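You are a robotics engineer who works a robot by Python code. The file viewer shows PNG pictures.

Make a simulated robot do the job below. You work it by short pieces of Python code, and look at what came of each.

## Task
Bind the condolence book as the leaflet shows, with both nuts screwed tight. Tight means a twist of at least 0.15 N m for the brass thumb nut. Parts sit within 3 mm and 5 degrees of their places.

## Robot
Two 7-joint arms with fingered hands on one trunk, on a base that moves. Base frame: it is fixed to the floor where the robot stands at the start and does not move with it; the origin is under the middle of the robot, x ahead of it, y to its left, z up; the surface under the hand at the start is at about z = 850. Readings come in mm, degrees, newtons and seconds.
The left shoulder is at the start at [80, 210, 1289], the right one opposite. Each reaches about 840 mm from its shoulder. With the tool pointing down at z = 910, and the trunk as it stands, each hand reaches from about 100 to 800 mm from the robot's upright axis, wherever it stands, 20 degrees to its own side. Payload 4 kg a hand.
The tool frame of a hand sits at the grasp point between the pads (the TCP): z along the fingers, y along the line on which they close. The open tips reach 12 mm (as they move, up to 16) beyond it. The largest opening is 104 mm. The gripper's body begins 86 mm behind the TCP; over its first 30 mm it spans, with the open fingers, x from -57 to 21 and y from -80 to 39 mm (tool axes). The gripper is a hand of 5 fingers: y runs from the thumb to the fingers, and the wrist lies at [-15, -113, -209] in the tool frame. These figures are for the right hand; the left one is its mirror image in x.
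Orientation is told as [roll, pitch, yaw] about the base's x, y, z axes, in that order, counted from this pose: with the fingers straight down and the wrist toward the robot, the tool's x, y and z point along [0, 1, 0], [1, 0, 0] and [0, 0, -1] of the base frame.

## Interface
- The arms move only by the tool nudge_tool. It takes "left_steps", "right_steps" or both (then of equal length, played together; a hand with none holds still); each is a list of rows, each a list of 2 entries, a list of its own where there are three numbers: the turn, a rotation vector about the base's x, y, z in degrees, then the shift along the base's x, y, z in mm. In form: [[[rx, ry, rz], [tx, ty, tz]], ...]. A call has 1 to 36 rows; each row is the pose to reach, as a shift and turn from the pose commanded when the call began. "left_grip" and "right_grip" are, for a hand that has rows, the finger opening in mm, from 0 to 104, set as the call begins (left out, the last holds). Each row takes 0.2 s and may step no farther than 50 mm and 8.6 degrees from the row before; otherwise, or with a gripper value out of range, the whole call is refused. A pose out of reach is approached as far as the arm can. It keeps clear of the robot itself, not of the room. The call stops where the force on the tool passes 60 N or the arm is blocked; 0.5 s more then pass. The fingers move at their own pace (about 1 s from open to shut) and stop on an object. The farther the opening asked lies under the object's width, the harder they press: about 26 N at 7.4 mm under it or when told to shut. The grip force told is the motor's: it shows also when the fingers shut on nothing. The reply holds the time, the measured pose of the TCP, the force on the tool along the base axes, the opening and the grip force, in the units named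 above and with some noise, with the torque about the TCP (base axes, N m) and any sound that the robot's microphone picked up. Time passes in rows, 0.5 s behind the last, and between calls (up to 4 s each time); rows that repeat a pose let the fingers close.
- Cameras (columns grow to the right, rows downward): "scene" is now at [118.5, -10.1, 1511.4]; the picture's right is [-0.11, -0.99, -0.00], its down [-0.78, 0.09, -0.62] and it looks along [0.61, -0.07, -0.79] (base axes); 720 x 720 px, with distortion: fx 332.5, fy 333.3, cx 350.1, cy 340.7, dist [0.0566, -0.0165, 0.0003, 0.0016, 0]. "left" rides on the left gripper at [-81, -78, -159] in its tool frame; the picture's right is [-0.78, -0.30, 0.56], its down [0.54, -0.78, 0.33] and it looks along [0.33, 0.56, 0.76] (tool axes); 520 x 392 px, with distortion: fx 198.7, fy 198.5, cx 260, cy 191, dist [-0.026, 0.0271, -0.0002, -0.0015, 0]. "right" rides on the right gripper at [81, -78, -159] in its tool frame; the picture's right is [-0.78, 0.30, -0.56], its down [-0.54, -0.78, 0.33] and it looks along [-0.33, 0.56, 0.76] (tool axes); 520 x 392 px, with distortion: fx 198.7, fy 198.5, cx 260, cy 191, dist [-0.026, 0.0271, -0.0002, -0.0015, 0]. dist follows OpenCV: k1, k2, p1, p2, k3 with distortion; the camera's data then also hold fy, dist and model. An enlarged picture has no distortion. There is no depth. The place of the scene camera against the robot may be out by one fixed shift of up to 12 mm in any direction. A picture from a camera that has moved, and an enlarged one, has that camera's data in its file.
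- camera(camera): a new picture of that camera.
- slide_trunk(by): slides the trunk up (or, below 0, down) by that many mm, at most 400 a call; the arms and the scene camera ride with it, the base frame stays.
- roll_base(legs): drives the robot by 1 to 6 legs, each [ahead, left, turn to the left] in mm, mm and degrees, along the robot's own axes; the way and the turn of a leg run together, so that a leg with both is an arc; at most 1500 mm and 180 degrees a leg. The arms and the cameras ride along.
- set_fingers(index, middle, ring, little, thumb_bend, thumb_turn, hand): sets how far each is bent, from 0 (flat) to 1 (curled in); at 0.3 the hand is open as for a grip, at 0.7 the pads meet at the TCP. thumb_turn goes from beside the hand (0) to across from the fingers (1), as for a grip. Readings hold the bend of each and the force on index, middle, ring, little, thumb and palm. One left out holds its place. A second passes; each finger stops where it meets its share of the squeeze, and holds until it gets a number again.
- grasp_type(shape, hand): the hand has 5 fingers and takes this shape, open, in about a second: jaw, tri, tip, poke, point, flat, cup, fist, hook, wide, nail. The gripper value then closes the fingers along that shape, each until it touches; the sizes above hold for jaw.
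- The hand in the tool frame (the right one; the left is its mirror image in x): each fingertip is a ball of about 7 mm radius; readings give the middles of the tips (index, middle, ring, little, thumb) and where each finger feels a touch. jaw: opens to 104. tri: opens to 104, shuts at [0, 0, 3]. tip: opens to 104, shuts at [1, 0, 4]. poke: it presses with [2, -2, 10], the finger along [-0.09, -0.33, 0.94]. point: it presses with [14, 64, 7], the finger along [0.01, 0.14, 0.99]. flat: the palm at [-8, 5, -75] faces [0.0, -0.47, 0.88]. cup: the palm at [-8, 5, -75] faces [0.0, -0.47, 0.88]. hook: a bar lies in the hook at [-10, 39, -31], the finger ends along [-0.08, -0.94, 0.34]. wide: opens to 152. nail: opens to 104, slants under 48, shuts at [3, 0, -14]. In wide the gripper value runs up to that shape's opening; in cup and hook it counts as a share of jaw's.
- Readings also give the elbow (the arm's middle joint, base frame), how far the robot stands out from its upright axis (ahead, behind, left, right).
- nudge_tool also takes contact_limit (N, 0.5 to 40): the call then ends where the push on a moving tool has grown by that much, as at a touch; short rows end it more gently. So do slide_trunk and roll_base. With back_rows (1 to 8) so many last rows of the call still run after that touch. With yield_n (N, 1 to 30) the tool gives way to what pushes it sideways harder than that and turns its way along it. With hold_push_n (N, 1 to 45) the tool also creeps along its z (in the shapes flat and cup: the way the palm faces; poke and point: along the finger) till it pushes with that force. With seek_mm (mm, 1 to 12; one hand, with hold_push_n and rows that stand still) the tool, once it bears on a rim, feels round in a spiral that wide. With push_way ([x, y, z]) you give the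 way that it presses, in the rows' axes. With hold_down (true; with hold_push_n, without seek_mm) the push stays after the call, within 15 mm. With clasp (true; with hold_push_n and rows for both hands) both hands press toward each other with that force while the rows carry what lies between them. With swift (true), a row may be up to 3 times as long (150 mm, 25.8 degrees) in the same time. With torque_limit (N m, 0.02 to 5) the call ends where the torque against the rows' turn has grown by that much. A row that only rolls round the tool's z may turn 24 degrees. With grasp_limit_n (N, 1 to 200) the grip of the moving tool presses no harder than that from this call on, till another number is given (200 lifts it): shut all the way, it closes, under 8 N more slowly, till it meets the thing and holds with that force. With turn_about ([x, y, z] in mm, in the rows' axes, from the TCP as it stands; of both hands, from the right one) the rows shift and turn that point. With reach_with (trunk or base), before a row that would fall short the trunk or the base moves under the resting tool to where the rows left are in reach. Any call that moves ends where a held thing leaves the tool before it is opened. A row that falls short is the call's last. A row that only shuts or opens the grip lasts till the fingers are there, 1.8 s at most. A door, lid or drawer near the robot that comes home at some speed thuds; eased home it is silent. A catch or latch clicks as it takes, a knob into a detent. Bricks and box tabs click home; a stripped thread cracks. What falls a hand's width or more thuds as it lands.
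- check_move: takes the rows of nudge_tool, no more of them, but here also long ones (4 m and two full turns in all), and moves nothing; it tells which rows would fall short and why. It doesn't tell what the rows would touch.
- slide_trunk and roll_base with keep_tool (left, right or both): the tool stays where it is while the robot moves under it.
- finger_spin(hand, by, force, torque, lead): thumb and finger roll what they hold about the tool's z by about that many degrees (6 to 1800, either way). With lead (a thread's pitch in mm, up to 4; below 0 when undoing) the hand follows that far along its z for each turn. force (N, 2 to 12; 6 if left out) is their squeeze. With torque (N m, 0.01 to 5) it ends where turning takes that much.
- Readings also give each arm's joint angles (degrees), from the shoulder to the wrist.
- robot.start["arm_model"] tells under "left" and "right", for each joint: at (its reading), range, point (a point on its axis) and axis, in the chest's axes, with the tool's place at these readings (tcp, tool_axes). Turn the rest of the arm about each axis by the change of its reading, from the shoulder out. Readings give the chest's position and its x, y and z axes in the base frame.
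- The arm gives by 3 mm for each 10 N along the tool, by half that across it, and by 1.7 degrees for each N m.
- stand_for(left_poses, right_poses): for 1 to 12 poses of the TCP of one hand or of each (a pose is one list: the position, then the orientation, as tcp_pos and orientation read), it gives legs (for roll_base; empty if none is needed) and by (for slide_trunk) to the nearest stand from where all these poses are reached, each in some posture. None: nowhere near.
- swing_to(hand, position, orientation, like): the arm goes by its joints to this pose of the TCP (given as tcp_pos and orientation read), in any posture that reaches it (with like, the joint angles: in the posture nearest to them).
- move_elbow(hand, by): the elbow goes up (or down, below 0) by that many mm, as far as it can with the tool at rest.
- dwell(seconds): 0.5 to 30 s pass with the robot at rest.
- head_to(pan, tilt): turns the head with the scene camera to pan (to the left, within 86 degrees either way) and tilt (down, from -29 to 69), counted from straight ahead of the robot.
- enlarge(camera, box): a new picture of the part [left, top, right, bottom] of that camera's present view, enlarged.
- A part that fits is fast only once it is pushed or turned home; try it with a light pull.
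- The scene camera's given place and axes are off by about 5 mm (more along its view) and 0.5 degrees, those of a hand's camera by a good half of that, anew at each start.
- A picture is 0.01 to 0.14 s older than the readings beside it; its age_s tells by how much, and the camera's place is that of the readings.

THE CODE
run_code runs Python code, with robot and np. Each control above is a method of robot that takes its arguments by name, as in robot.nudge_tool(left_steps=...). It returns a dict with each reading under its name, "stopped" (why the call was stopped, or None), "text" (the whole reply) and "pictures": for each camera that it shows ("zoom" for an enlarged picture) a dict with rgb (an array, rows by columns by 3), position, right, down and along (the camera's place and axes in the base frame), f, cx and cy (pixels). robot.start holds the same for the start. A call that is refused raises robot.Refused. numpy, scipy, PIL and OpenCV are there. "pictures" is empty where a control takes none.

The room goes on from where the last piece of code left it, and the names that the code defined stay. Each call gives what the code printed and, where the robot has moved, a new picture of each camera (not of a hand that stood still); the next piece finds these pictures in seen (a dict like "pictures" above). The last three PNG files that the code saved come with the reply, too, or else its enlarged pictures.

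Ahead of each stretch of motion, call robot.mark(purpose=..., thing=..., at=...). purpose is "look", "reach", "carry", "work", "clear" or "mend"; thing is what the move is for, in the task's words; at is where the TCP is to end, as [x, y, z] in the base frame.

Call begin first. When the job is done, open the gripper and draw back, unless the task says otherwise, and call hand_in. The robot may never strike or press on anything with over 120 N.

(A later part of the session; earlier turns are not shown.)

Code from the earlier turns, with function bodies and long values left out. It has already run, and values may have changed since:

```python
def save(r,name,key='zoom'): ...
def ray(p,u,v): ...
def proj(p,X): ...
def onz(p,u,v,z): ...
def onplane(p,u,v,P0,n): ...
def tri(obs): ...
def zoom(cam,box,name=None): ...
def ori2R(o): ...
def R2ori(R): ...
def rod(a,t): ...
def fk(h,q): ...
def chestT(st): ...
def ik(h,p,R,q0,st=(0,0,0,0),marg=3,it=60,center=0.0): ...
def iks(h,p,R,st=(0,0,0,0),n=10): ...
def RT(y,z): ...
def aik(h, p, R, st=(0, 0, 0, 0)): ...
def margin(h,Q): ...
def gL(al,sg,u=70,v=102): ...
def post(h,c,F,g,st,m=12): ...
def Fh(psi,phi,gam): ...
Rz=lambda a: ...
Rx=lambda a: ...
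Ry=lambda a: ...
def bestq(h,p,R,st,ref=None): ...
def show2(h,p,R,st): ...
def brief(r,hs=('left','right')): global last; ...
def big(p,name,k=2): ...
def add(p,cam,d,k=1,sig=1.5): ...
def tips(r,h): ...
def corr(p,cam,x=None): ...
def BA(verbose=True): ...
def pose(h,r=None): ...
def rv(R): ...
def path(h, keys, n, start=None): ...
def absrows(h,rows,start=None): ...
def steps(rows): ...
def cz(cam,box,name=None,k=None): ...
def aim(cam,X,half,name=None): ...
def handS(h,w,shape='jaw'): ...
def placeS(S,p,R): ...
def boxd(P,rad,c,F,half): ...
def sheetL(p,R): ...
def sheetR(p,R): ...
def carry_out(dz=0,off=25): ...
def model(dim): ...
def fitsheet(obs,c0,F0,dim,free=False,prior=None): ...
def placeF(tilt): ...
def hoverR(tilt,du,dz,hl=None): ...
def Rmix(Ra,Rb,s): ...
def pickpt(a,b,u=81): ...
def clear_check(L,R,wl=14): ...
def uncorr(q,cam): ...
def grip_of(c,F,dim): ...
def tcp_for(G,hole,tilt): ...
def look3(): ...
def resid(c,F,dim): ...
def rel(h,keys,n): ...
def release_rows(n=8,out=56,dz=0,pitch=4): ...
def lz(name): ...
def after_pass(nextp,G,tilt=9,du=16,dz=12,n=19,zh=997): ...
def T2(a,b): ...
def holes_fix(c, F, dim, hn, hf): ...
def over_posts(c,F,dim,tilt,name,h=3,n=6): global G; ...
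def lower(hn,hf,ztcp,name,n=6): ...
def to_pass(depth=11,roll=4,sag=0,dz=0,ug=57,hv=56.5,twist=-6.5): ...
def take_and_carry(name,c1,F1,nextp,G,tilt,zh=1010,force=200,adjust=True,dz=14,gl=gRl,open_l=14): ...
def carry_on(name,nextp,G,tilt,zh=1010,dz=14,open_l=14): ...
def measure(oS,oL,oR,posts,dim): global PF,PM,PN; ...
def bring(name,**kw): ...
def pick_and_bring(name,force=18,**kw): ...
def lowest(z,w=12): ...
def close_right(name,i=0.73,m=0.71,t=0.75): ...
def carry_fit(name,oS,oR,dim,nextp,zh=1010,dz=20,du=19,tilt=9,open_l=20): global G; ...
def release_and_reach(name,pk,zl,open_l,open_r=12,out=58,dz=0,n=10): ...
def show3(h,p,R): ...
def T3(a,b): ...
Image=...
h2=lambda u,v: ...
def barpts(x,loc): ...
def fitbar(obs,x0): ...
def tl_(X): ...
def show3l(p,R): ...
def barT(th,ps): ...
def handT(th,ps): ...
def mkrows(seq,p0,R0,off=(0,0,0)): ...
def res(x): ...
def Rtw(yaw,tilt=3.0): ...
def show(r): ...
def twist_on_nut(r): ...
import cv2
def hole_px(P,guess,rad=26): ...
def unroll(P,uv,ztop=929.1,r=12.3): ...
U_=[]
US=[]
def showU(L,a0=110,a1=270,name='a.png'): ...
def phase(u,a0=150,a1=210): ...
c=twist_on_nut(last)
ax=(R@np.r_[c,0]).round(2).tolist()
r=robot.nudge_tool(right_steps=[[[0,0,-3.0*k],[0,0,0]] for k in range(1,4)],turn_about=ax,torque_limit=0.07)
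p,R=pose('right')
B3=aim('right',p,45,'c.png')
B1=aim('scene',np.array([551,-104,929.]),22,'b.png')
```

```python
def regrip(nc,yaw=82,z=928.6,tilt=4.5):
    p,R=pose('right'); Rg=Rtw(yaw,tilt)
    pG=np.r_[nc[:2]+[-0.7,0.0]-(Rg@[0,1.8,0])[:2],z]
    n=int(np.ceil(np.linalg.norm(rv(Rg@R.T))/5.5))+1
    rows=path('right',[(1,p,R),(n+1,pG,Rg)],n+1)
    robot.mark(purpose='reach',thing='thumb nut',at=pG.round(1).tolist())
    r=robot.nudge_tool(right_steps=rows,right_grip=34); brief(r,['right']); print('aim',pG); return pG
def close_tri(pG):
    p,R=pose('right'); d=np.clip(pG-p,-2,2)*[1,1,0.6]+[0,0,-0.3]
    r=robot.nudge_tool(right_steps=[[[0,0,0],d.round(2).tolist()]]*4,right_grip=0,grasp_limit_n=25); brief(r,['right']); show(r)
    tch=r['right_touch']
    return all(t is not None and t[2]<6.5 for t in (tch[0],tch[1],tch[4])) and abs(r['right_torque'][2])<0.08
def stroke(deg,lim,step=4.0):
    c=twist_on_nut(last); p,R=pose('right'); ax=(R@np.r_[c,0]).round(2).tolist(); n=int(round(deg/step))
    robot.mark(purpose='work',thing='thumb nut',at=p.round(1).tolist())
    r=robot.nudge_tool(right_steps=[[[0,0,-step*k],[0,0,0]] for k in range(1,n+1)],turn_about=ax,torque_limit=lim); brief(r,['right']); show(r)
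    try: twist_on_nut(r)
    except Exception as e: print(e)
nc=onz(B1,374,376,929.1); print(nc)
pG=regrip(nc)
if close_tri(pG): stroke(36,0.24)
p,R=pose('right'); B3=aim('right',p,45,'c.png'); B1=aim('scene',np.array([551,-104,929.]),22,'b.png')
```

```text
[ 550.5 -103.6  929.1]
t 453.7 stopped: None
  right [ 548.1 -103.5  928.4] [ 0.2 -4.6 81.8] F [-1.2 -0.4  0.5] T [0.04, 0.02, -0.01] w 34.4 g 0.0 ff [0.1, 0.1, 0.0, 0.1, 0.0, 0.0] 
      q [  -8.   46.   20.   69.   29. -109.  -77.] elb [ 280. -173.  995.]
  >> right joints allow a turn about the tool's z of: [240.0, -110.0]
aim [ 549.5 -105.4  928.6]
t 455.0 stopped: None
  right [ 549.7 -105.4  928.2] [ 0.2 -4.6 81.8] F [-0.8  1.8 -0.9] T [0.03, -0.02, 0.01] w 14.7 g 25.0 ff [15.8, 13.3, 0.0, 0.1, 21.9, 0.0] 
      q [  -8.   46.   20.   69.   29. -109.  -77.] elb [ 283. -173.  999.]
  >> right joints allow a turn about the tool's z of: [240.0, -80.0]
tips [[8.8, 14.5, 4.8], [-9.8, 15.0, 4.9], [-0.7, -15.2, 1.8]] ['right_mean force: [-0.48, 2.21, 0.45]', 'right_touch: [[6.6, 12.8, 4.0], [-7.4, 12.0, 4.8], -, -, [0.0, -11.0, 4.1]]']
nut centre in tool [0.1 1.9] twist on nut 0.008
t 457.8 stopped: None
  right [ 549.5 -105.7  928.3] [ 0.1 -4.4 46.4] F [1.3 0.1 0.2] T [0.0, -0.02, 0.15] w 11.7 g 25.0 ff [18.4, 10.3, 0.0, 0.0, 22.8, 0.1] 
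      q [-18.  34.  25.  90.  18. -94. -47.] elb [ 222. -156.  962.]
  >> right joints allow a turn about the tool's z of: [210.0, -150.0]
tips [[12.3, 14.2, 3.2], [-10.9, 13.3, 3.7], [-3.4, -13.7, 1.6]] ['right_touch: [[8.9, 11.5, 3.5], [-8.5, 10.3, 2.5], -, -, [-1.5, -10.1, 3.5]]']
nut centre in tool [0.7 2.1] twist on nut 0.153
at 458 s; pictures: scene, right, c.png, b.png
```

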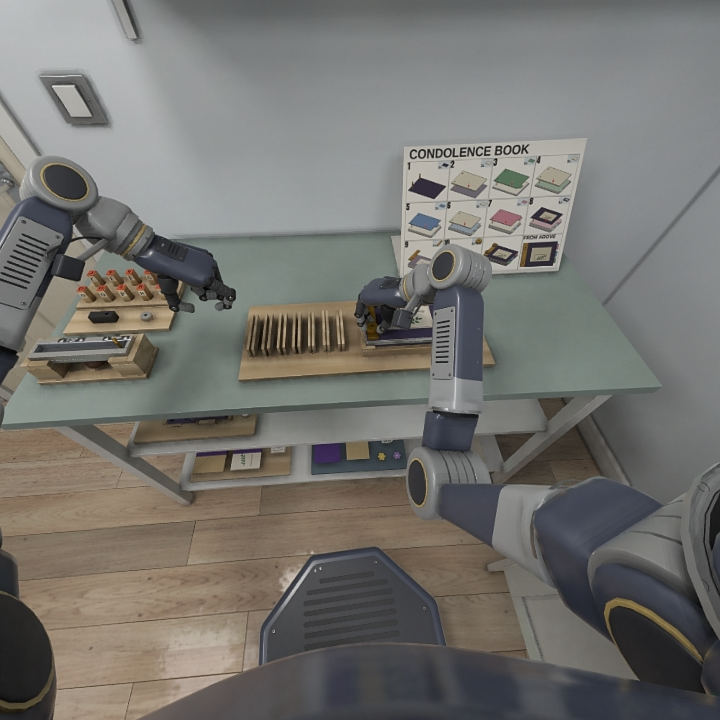

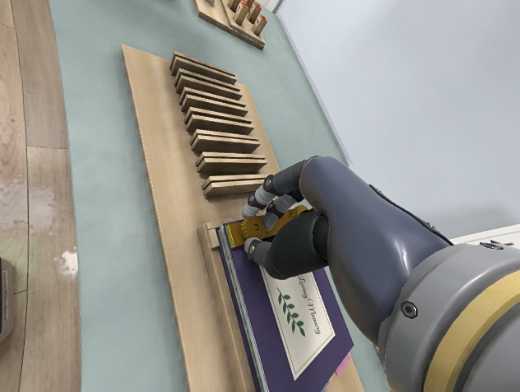

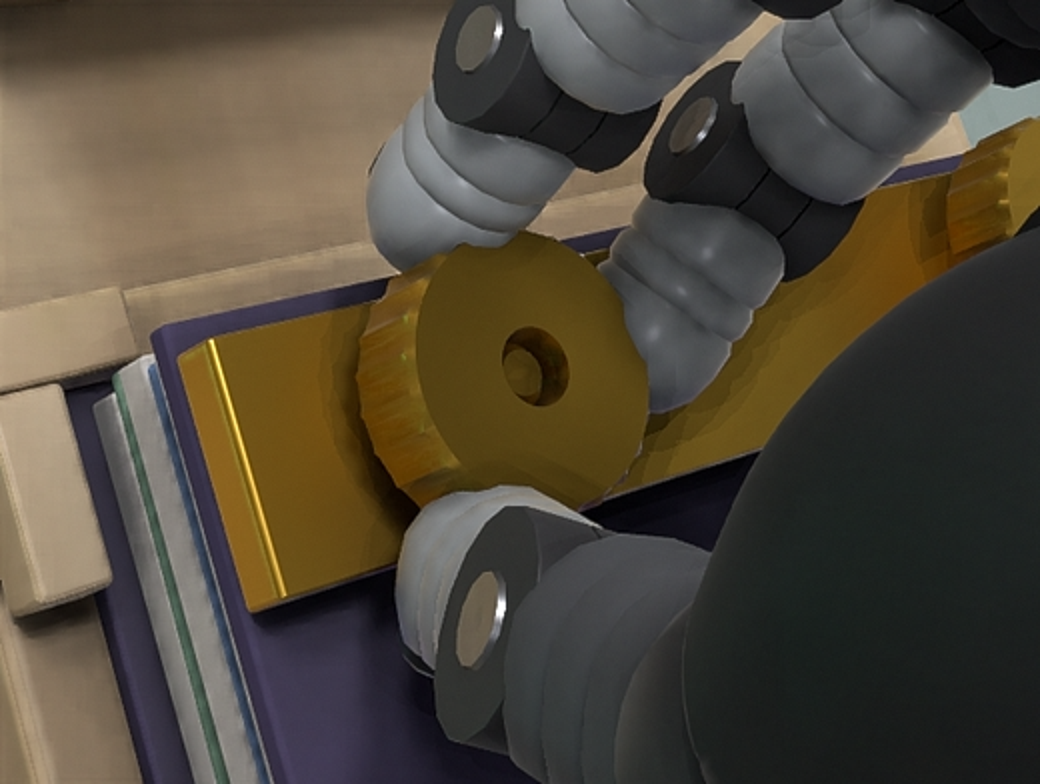

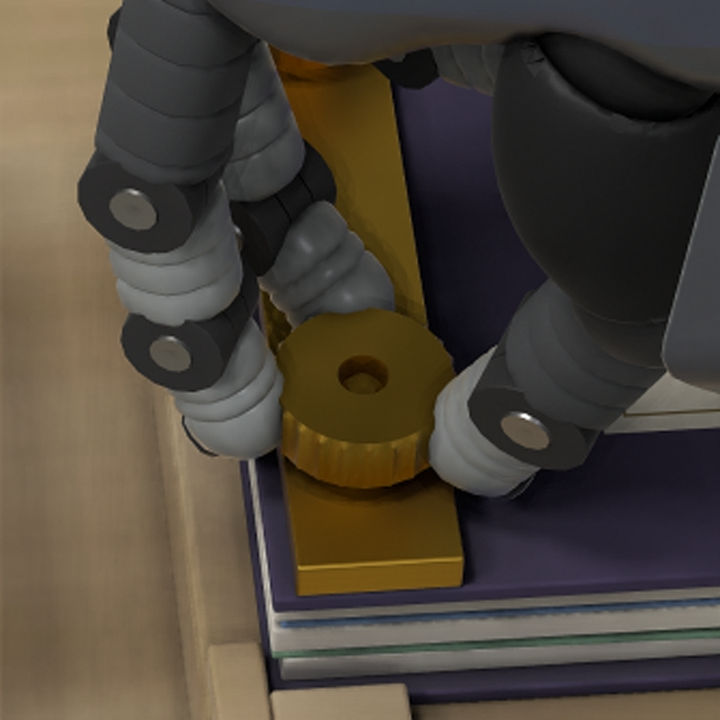

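```python
U_.append(unroll(B3,h2(535,366))); US.append(unroll(B1,(363,375)))
showU(U_[-2:]+US[-2:])
p,R=pose('right')
B3b=aim('right',np.array([600,-106,925.]),50,'c.png')
B2=aim('left',np.array([590,-106,922.]),35,'b.png')
```

```text
at 458 s; pictures: a.png, c.png, b.png
```

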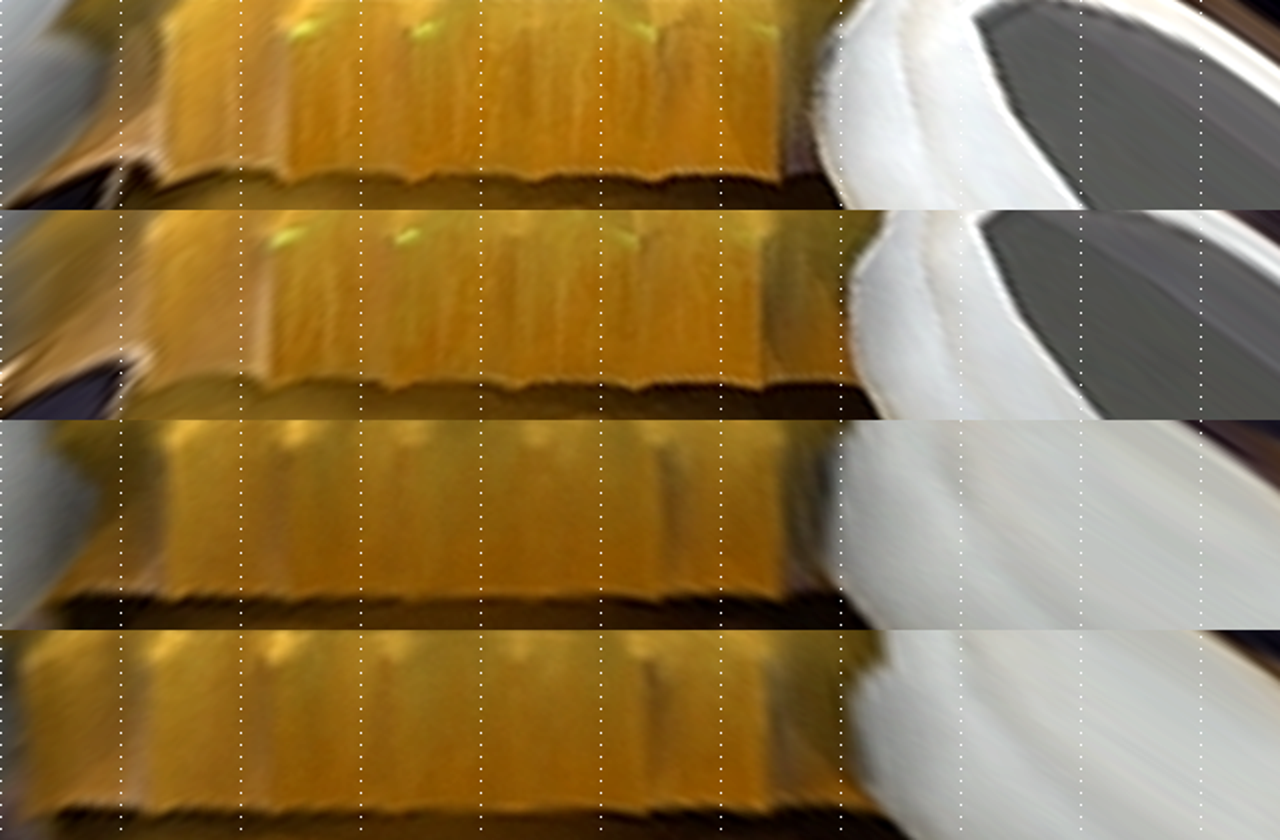

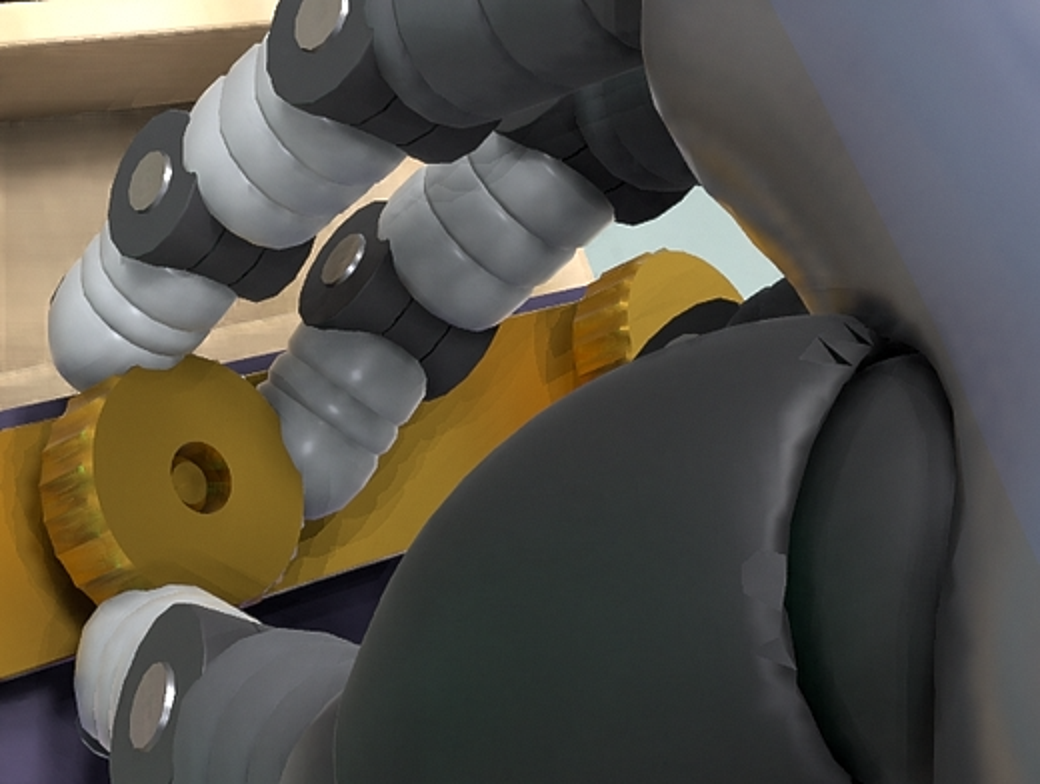

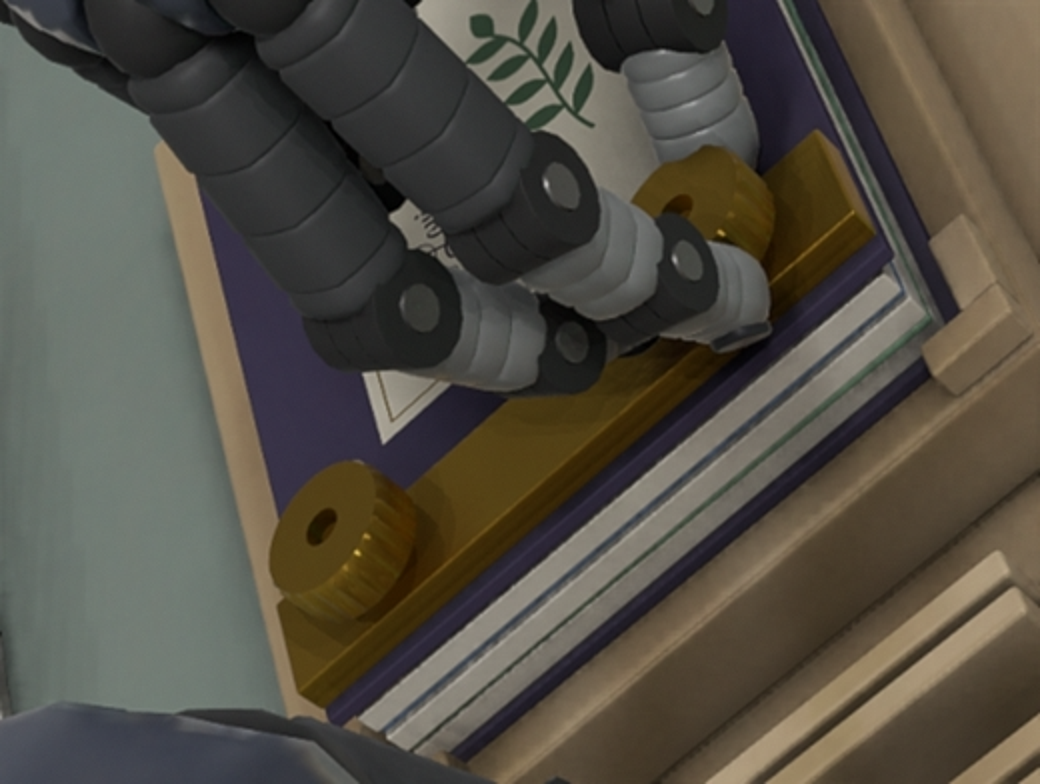

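```python
stroke(6,0.1,step=3.0)
p,R=pose('right'); B3=aim('right',p,45,'c.png'); B1=aim('scene',np.array([551,-104,929.]),22,'b.png')
```

```text
nut centre in tool [0.7 2.1] twist on nut 0.153
t 458.7 stopped: stopped in row 2 (right hand): the torque grew by the amount asked; the commanded pose is now the measured one
  right [ 550.2 -105.4  927.8] [ 0.4 -4.6 43.5] F [ 4.2 -2.7  0.5] T [-0.02, 0.04, 0.21] w 11.9 g 25.1 ff [18.9, 8.9, 0.0, 0.1, 26.3, 0.0] 
      q [-19.  34.  25.  91.  17. -93. -44.] elb [ 218. -154.  960.]
  >> right joints allow a turn about the tool's z of: [210.0, -150.0]
  >> stopped in row 2 (right hand): the torque grew by the amount asked; the commanded pose is now the measured one
tips [[8.0, 16.3, 4.7], [-9.8, 12.1, 3.5], [-1.7, -15.0, 3.5]] ['right_touch: [[7.6, 13.1, 4.7], [-7.1, 7.4, 3.4], -, -, [-0.4, -10.9, 3.2]]']
nut centre in tool [3.4 1.2] twist on nut 0.221
at 459 s; pictures: scene, c.png, b.png
```

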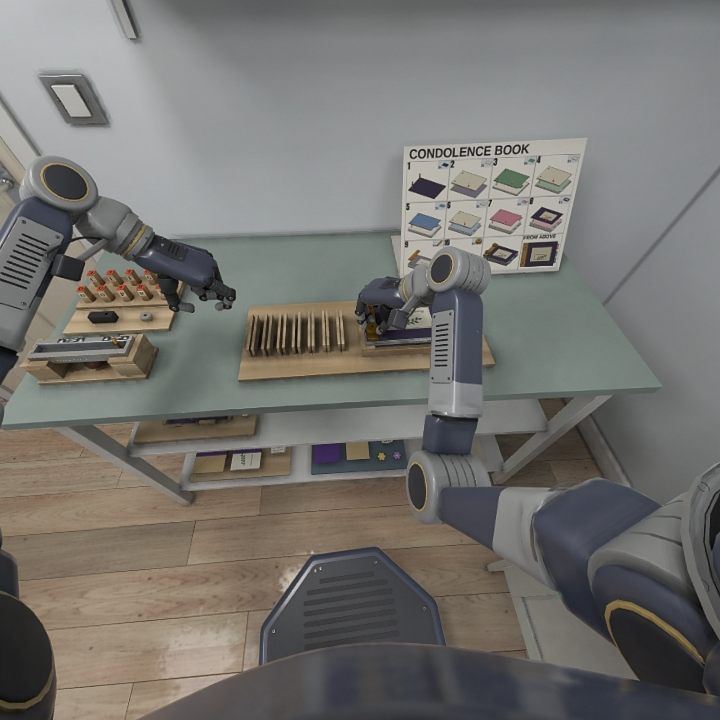

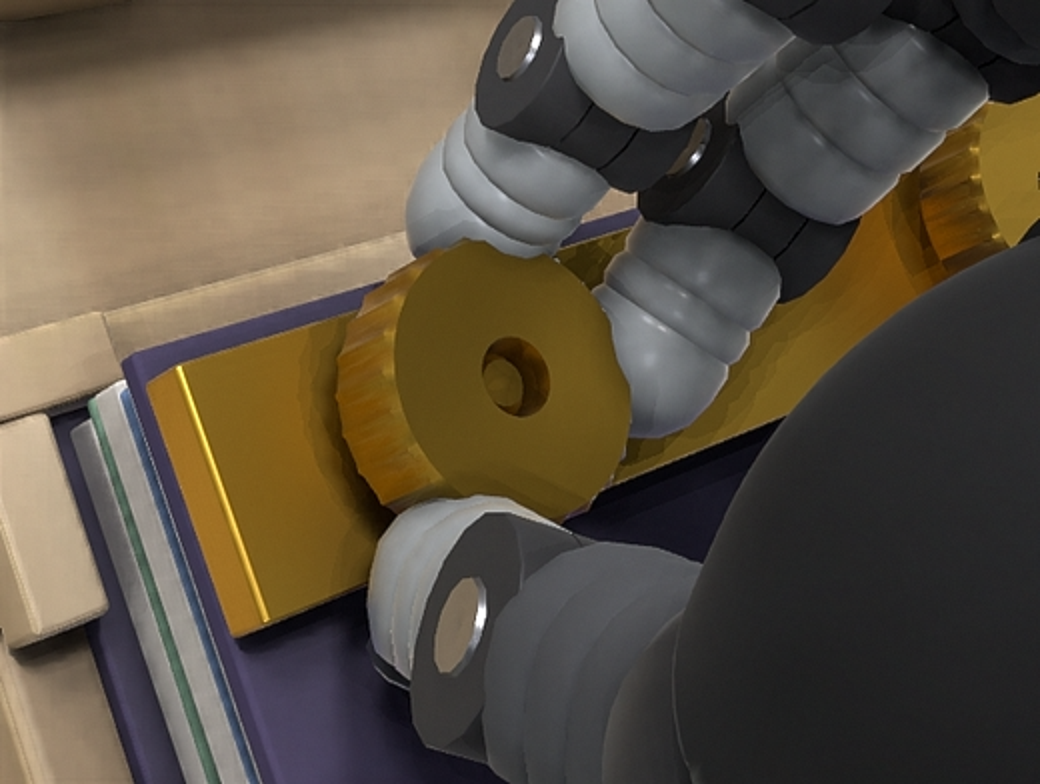

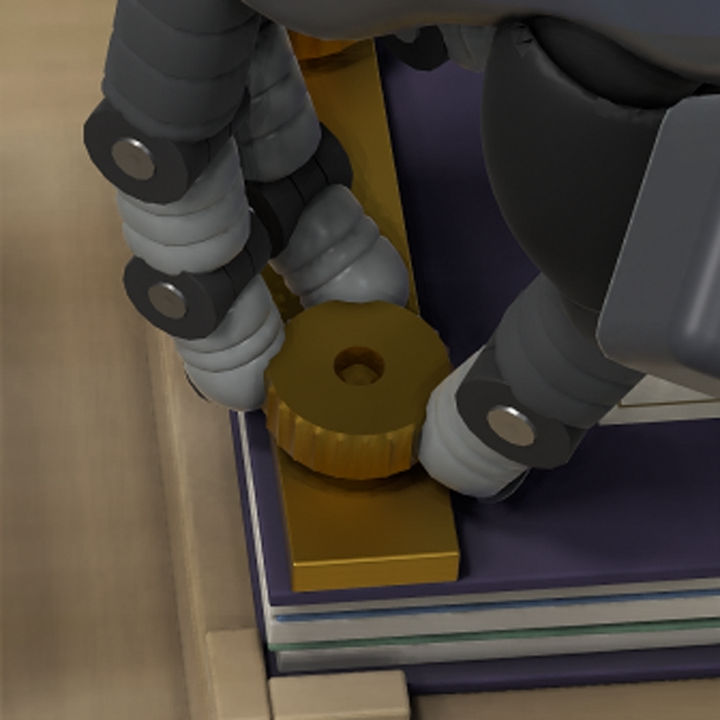

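```python
U_.append(unroll(B3,h2(516,377))); US.append(unroll(B1,(358,367)))
showU(U_[-2:]+US[-2:])
nc=onz(B1,358,367,929.0); fL=onz(B2,*h2(321,527),928.8); nL=onz(B2,*h2(679,210),929.0); print(nc,fL,nL)
nf=nc+76.3*np.array([np.cos(np.radians(-3.2)),np.sin(np.radians(-3.2)),0]); print(nf)
p,R=pose('right'); Rg=Rtw(82,4.5); pU=np.r_[nf[:2]+[-0.7,0]-(Rg@[0,1.8,0])[:2],944.]
rows=path('right',[(1,p,R),(2,p+[0,0,3],R),(4,p+[6,0,21],Rmix(R,Rg,.12)),(11,pU,Rg)],11)
dd=np.linalg.norm(np.diff(np.array([[0,0,0]]+[x[0] for x in rows]),axis=0),axis=1); print(dd.round(1))
ck_=robot.check_move(right_steps=rows)['text']; print(ck_)
if dd.max()<8.55 and 'every row is in reach' in ck_:
    robot.mark(purpose='reach',thing='thumb nut',at=np.r_[pU[:2],928.6].round(1).tolist())
    r=robot.nudge_tool(right_steps=rows,right_grip=36); brief(r,['right'])
    B1=aim('scene',np.array([590,-106,925.]),30,'b.png'); B3=aim('right',nf,55,'c.png')
```

```text
[ 549.8 -103.4  929. ] [ 627.8 -108.1  928.8] [ 550.9 -105.6  929. ]
[ 626.  -107.7  929. ]
[0.  0.  1.6 3.  4.  5.7 6.5 6.5 5.7 4.  1.5]
every row is in reach
right fingertips at the last pose, as now bent (base frame): [[618.0, -91.0, 941.0], [635.0, -98.0, 943.0], [647.0, -121.0, 1010.0], [659.0, -124.0, 1015.0], [623.0, -123.0, 940.0]]
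t 462.5 stopped: None
  right [ 623.9 -108.5  944.5] [ 0.3 -4.7 82.1] F [-0.4  0.8  0.8] T [0.01, 0.0, -0.01] w 37.1 g 0.1 ff [0.0, 0.1, 0.0, 0.1, 0.0, 0.0] 
      q [  -3.   62.   18.   43.   27. -100.  -82.] elb [ 336. -190. 1058.]
  >> right joints allow a turn about the tool's z of: [190.0, -30.0]
at 463 s; pictures: scene, right, a.png, b.png, c.png
```

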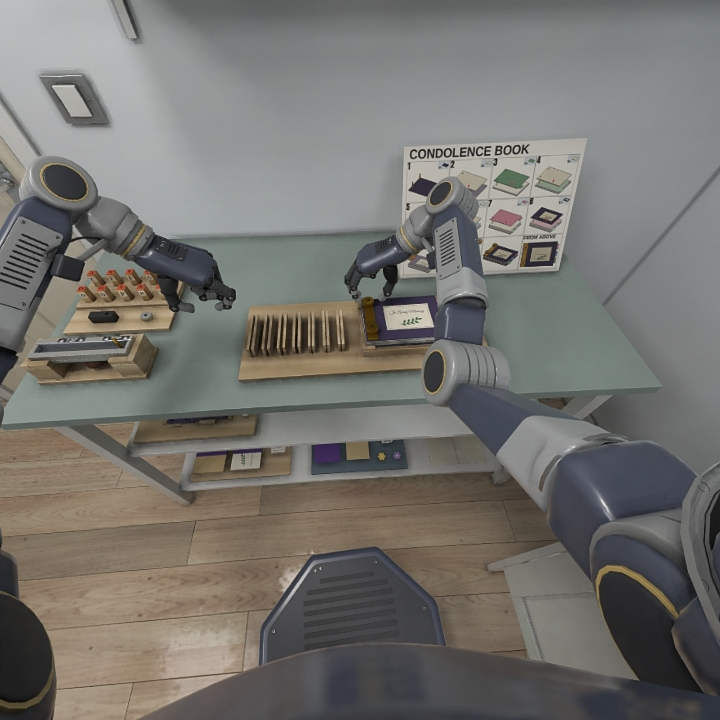

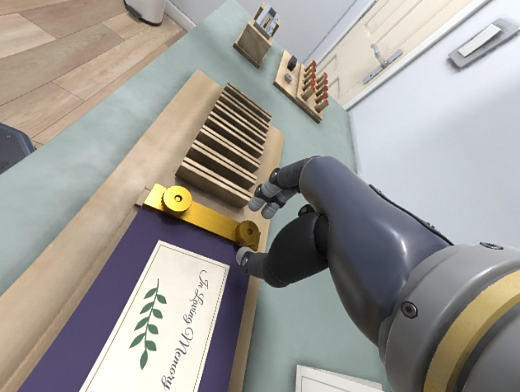

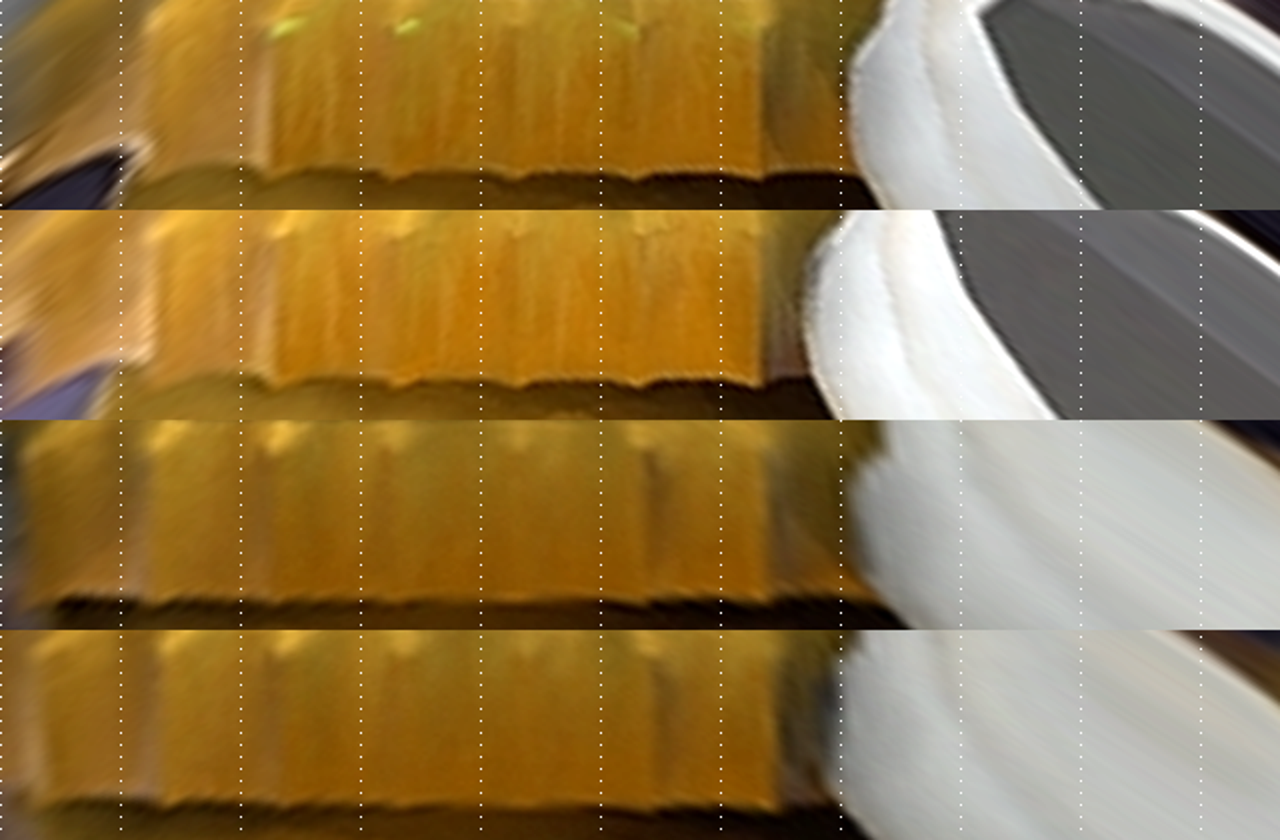

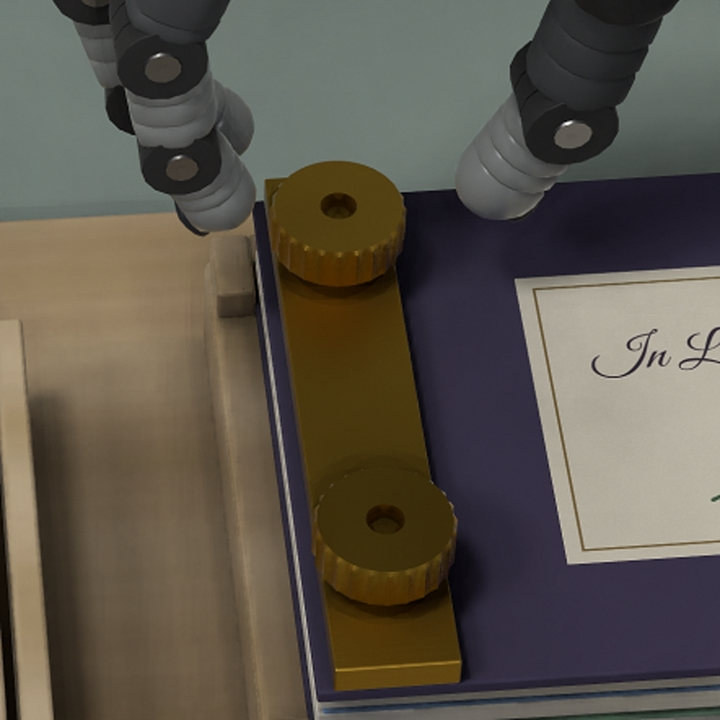

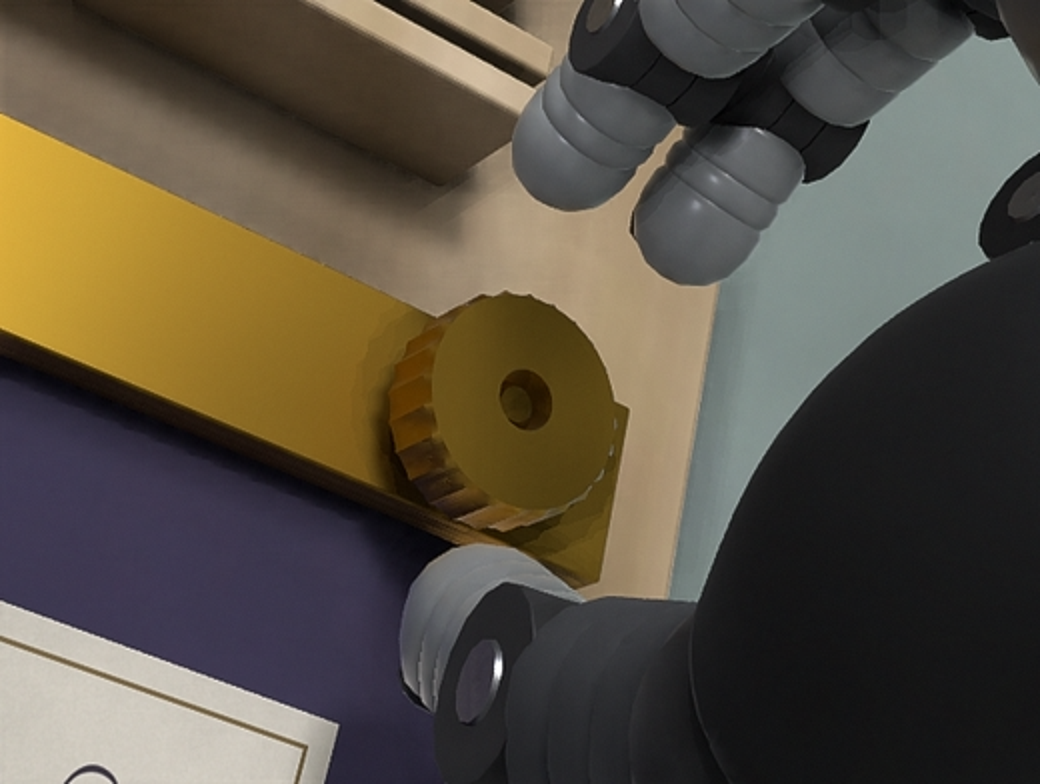

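```python
p,R=pose('right')
print(tri([(B1,338,206),(B3,*h2(526,399))]))
for z in (927.5,929): print(z,tl_(onz(B3,*h2(526,399),z)),onz(B3,*h2(526,399),z),np.linalg.norm(onz(B3,*h2(507,294),z)-onz(B3,*h2(540,510),z)).round(1))
nf=onz(B3,*h2(526,399),928.6)
pG=np.r_[nf[:2]+[-0.6,0]-(Rg@[0,1.8,0])[:2],928.3]; print(pG)
d=pG-p
r=robot.nudge_tool(right_steps=[[[0,0,0],(d*[g,g,f]).round(2).tolist()] for g,f in ((.8,.2),(1,.6),(1,.9),(1,1))]); brief(r,['right'])
B3=aim('right',pose('right')[0],45,'c.png'); B1=aim('scene',nf,22,'b.png')
```

```text
(array([ 627.2, -106.8,  927.8]), [0.3, 0.3])
927.5 [-3.   0.6 17.1] [ 627.  -106.9  927.5] 23.8
929 [-2.3 -0.1 15.5] [ 626.2 -107.6  929. ] 23.6
[ 625.6 -109.2  928.3]
t 463.7 stopped: None
  right [ 625.6 -108.3  927.6] [ 0.3 -4.7 82.1] F [-0.3  0.2 -0.5] T [0.01, 0.01, 0.0] w 37.1 g 0.0 ff [0.0, 0.0, 0.0, 0.0, 0.0, 0.1] 
      q [ -3.  61.  18.  41.  27. -98. -84.] elb [ 332. -191. 1057.]
  >> right joints allow a turn about the tool's z of: [190.0, -20.0]
at 464 s; pictures: scene, right, c.png, b.png
```

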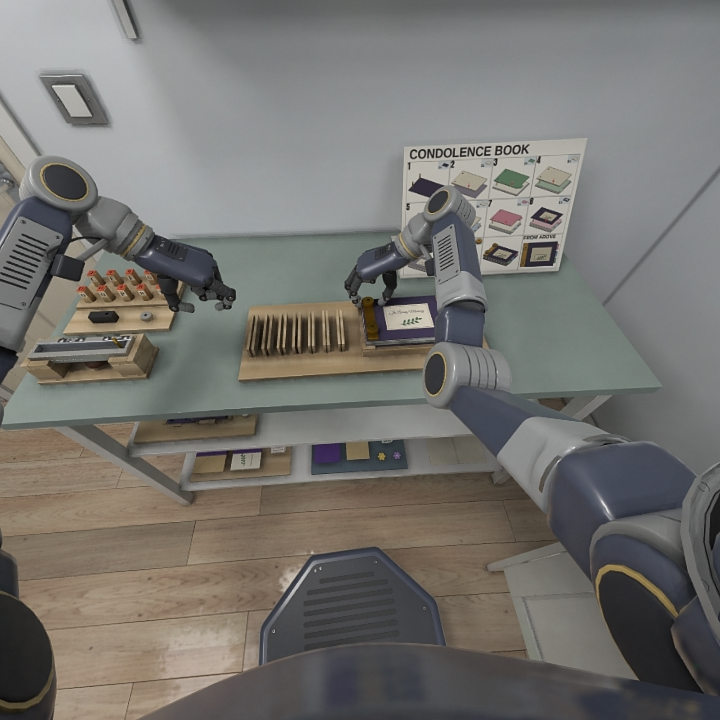

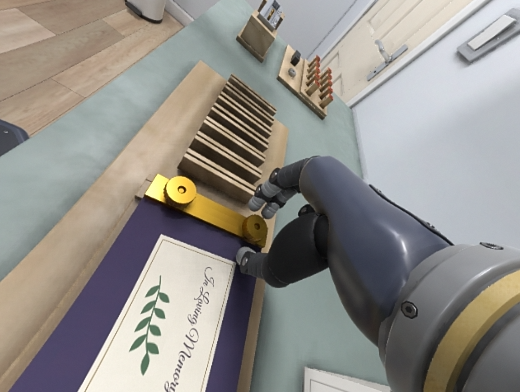

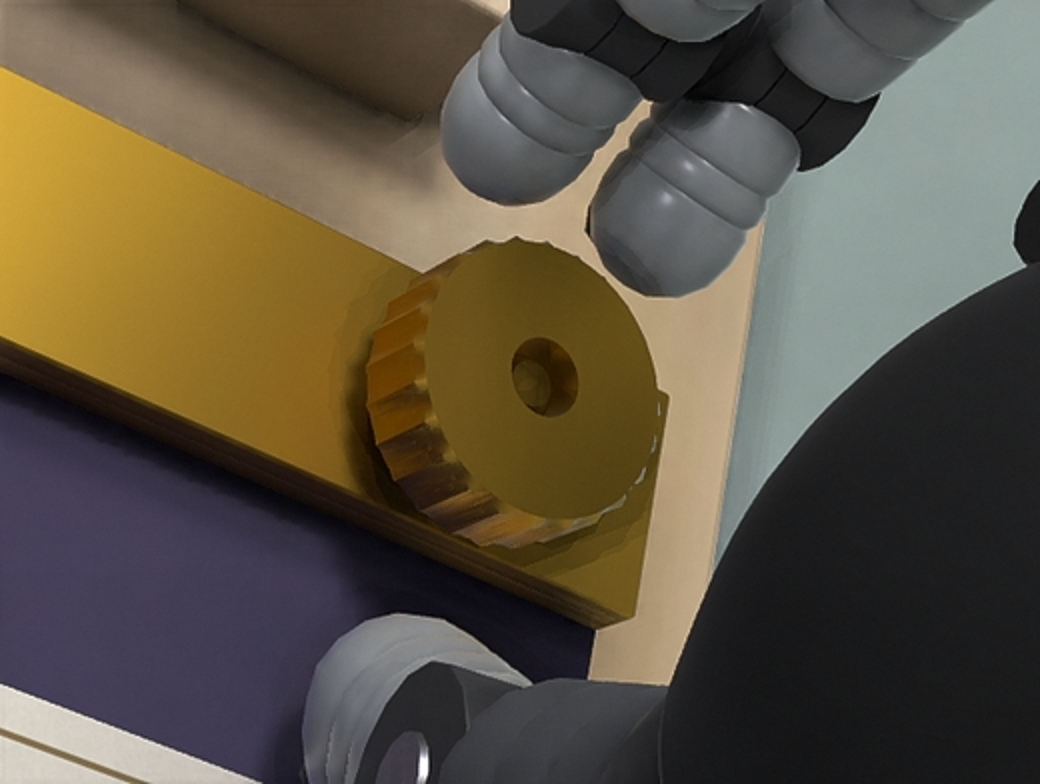

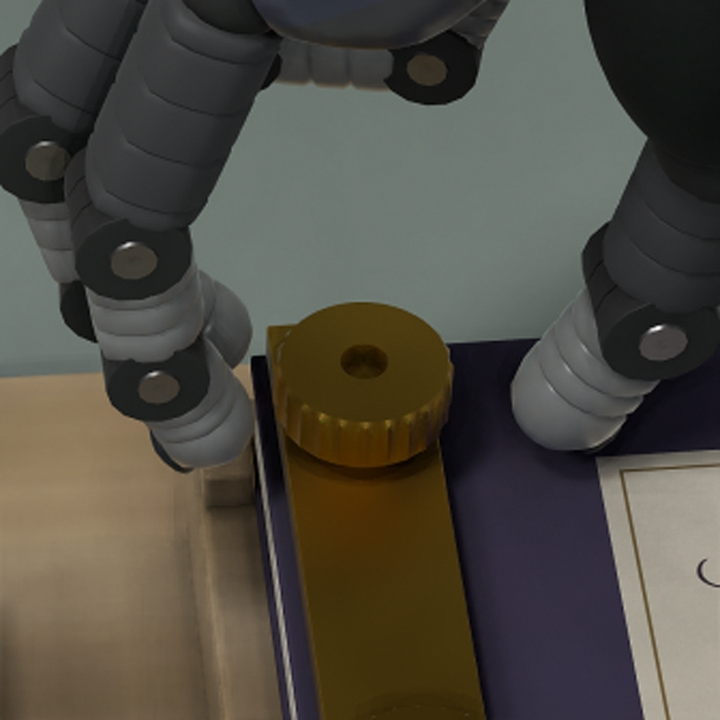

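```python
import inspect
robot.mark(purpose='reach',thing='thumb nut',at=pG.round(1).tolist())
ok=close_tri(pG); print('ok',ok)
if ok:
    twist_on_nut(last)
    stroke(32,0.22)
```

```text
t 465.8 stopped: None
  right [ 625.9 -108.7  927.6] [ 0.3 -4.7 82. ] F [ 0.8 -0.1 -0.2] T [-0.02, 0.03, -0.02] w 15.9 g 25.0 ff [11.4, 11.0, 0.1, 0.1, 23.2, 0.0] 
      q [ -3.  61.  18.  41.  27. -98. -84.] elb [ 332. -191. 1057.]
  >> right joints allow a turn about the tool's z of: [190.0, -20.0]
tips [[9.6, 17.4, 4.7], [-10.4, 15.5, 4.0], [0.6, -12.4, 1.5]] ['right_mean force: [0.58, -0.02, -0.07]', 'right_touch: [[7.9, 13.1, 4.7], [-7.4, 11.6, 3.0], -, -, [-0.2, -8.5, 3.1]]']
ok True
nut centre in tool [1.2 3.2] twist on nut -0.017
nut centre in tool [1.2 3.2] twist on nut -0.017
t 468.1 stopped: stopped in row 8 (right hand): the torque grew by the amount asked; the commanded pose is now the measured one
  right [ 625.5 -109.   927.7] [-0.4 -5.  50.6] F [ 6.2  0.2 -0.1] T [0.01, 0.01, 0.13] w 15.5 g 25.8 ff [18.0, 13.0, 0.1, 0.0, 23.8, 0.0] 
      q [-10.  47.  21.  68.  19. -88. -55.] elb [ 282. -165. 1003.]
  >> right joints allow a turn about the tool's z of: [160.0, -60.0]
  >> stopped in row 8 (right hand): the torque grew by the amount asked; the commanded pose is now the measured one
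tips [[8.4, 19.1, 4.2], [-9.5, 14.1, 3.0], [-3.3, -12.9, 2.9]] ['right_touch: [[5.4, 14.4, 3.6], [-6.6, 11.4, 3.8], -, -, [-0.9, -9.4, 1.7]]']
nut centre in tool [1.9 2.6] twist on nut 0.151
at 468 s; pictures: scene, right
```

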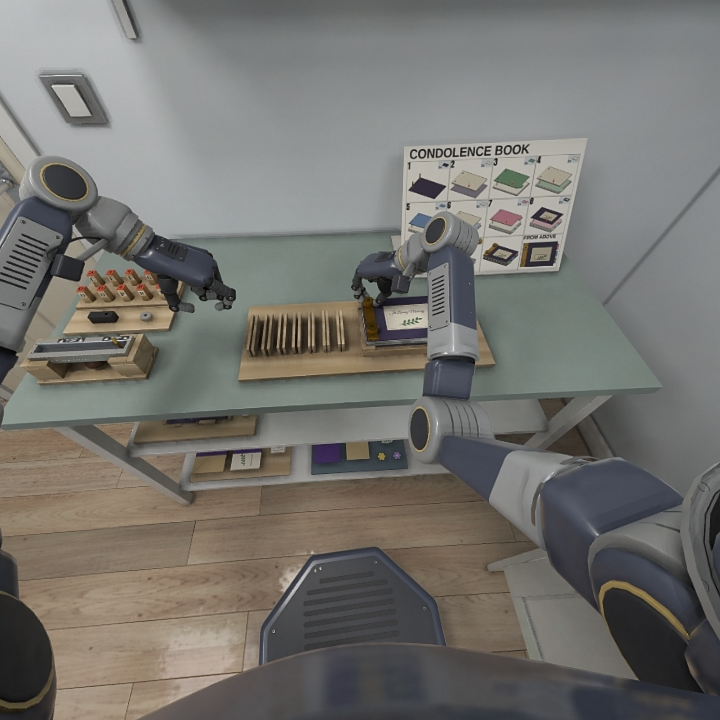

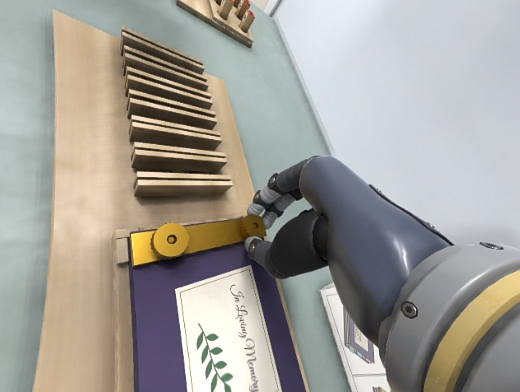

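```python
C3=aim('right',[626.4,-107.5,928.3],30,'a.png')
C1=aim('scene',[626.4,-107.5,928.3],30,'b.png')
print(type(C3))
```

```text
<class 'dict'>
at 468 s; pictures: a.png, b.png
```

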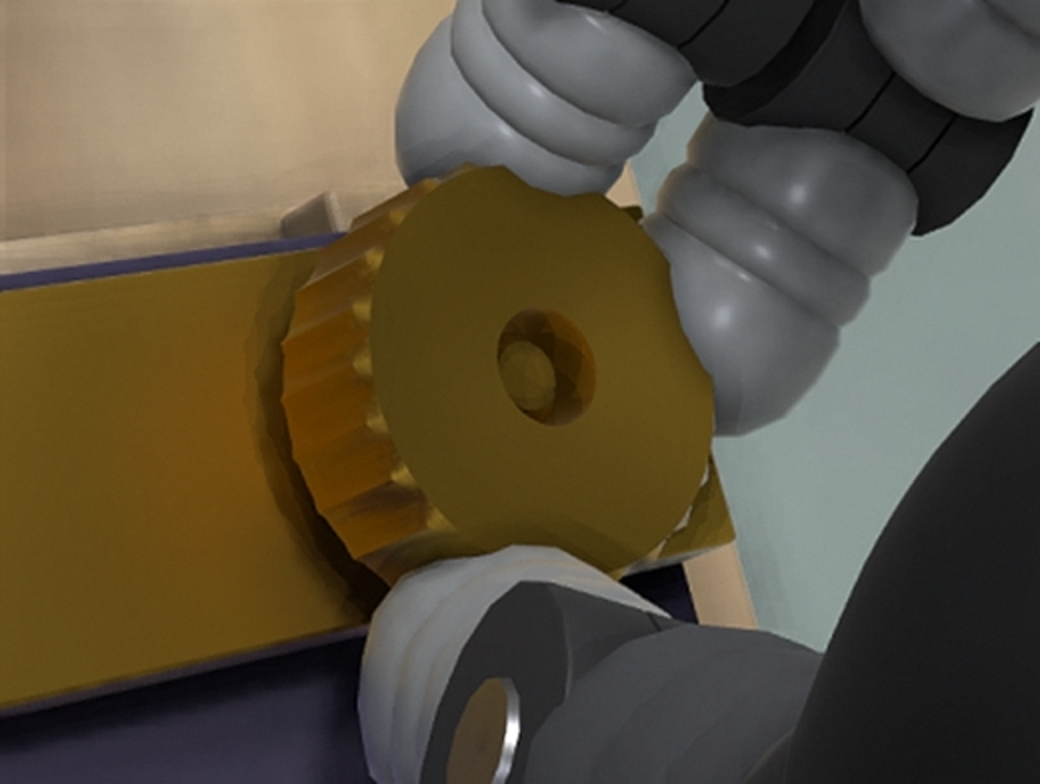

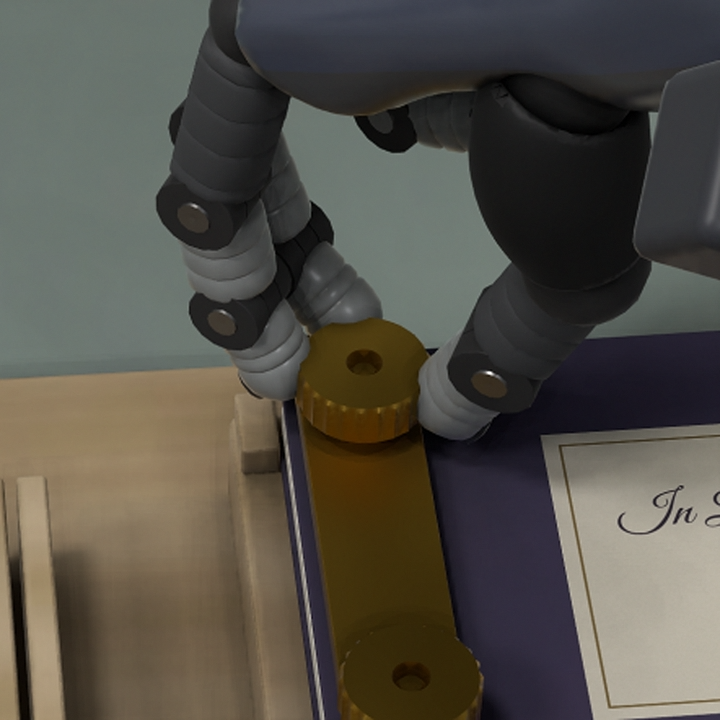

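```python
U=[unroll(B3,h2(545,377),928.3),unroll(C3,h2(547,367),928.3)]
showU(U,110,270,'a.png')
U1=[unroll(B1,(364,361),928.3),unroll(C1,(364,361),928.3)]
showU(U1,110,270,'b.png')
print(onz(B1,364,361,928.3),onz(C1,364,361,928.3))
```

```text
[ 627.2 -106.7  928.3] [ 627.3 -106.9  928.3]
at 468 s; pictures: a.png, b.png
```

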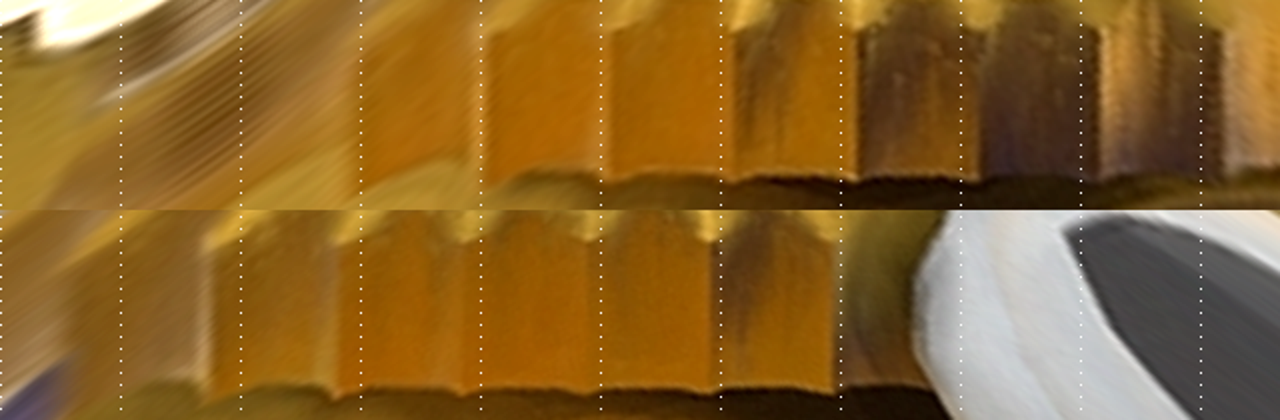

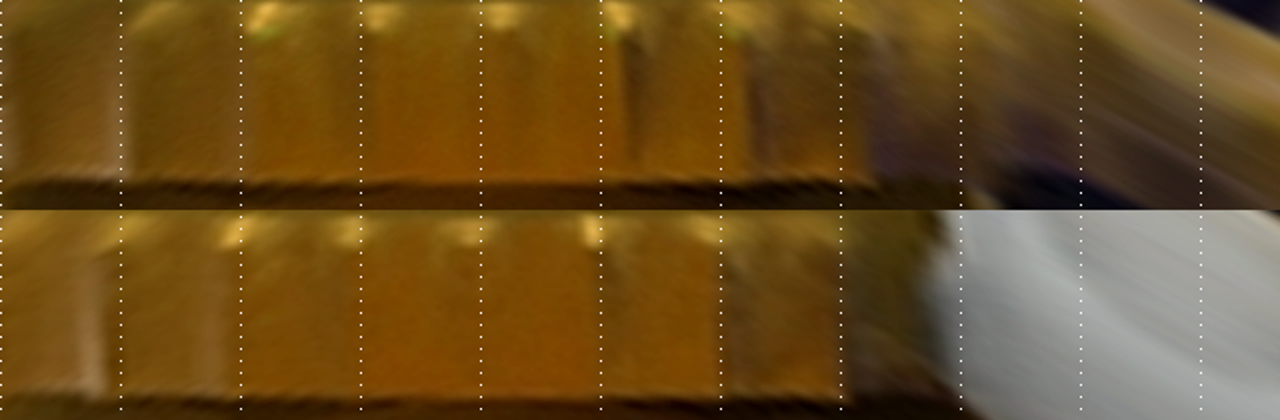

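```python
stroke(9,0.09,step=3.0)
D3=aim('right',[626.4,-107.5,928.3],30,'a.png')
D1=aim('scene',[626.4,-107.5,928.3],30,'b.png')
```

```text
nut centre in tool [1.9 2.6] twist on nut 0.151
t 469.2 stopped: None
  right [ 624.  -112.   926.6] [-0.4 -4.9 41.6] F [ 3.3 -4.1 -0.1] T [0.03, -0.05, 0.01] w 13.9 g 24.6 ff [18.0, 0.3, 0.0, 0.0, 19.4, 0.1] 
      q [-13.  44.  21.  73.  15. -85. -46.] elb [ 269. -162.  992.]
  >> right joints allow a turn about the tool's z of: [150.0, -70.0]
tips [[8.0, 19.5, 6.1], [-8.8, 2.1, -1.4], [1.2, -10.2, 1.1]] ['right_touch: [[8.7, 16.4, 3.9], -, -, -, [3.9, -6.1, 1.5]]']
setting an array element with a sequence. The requested array has an inhomogeneous shape after 1 dimensions. The detected shape was (3,) + inhomogeneous part.
at 469 s; pictures: scene, right, a.png, b.png
```

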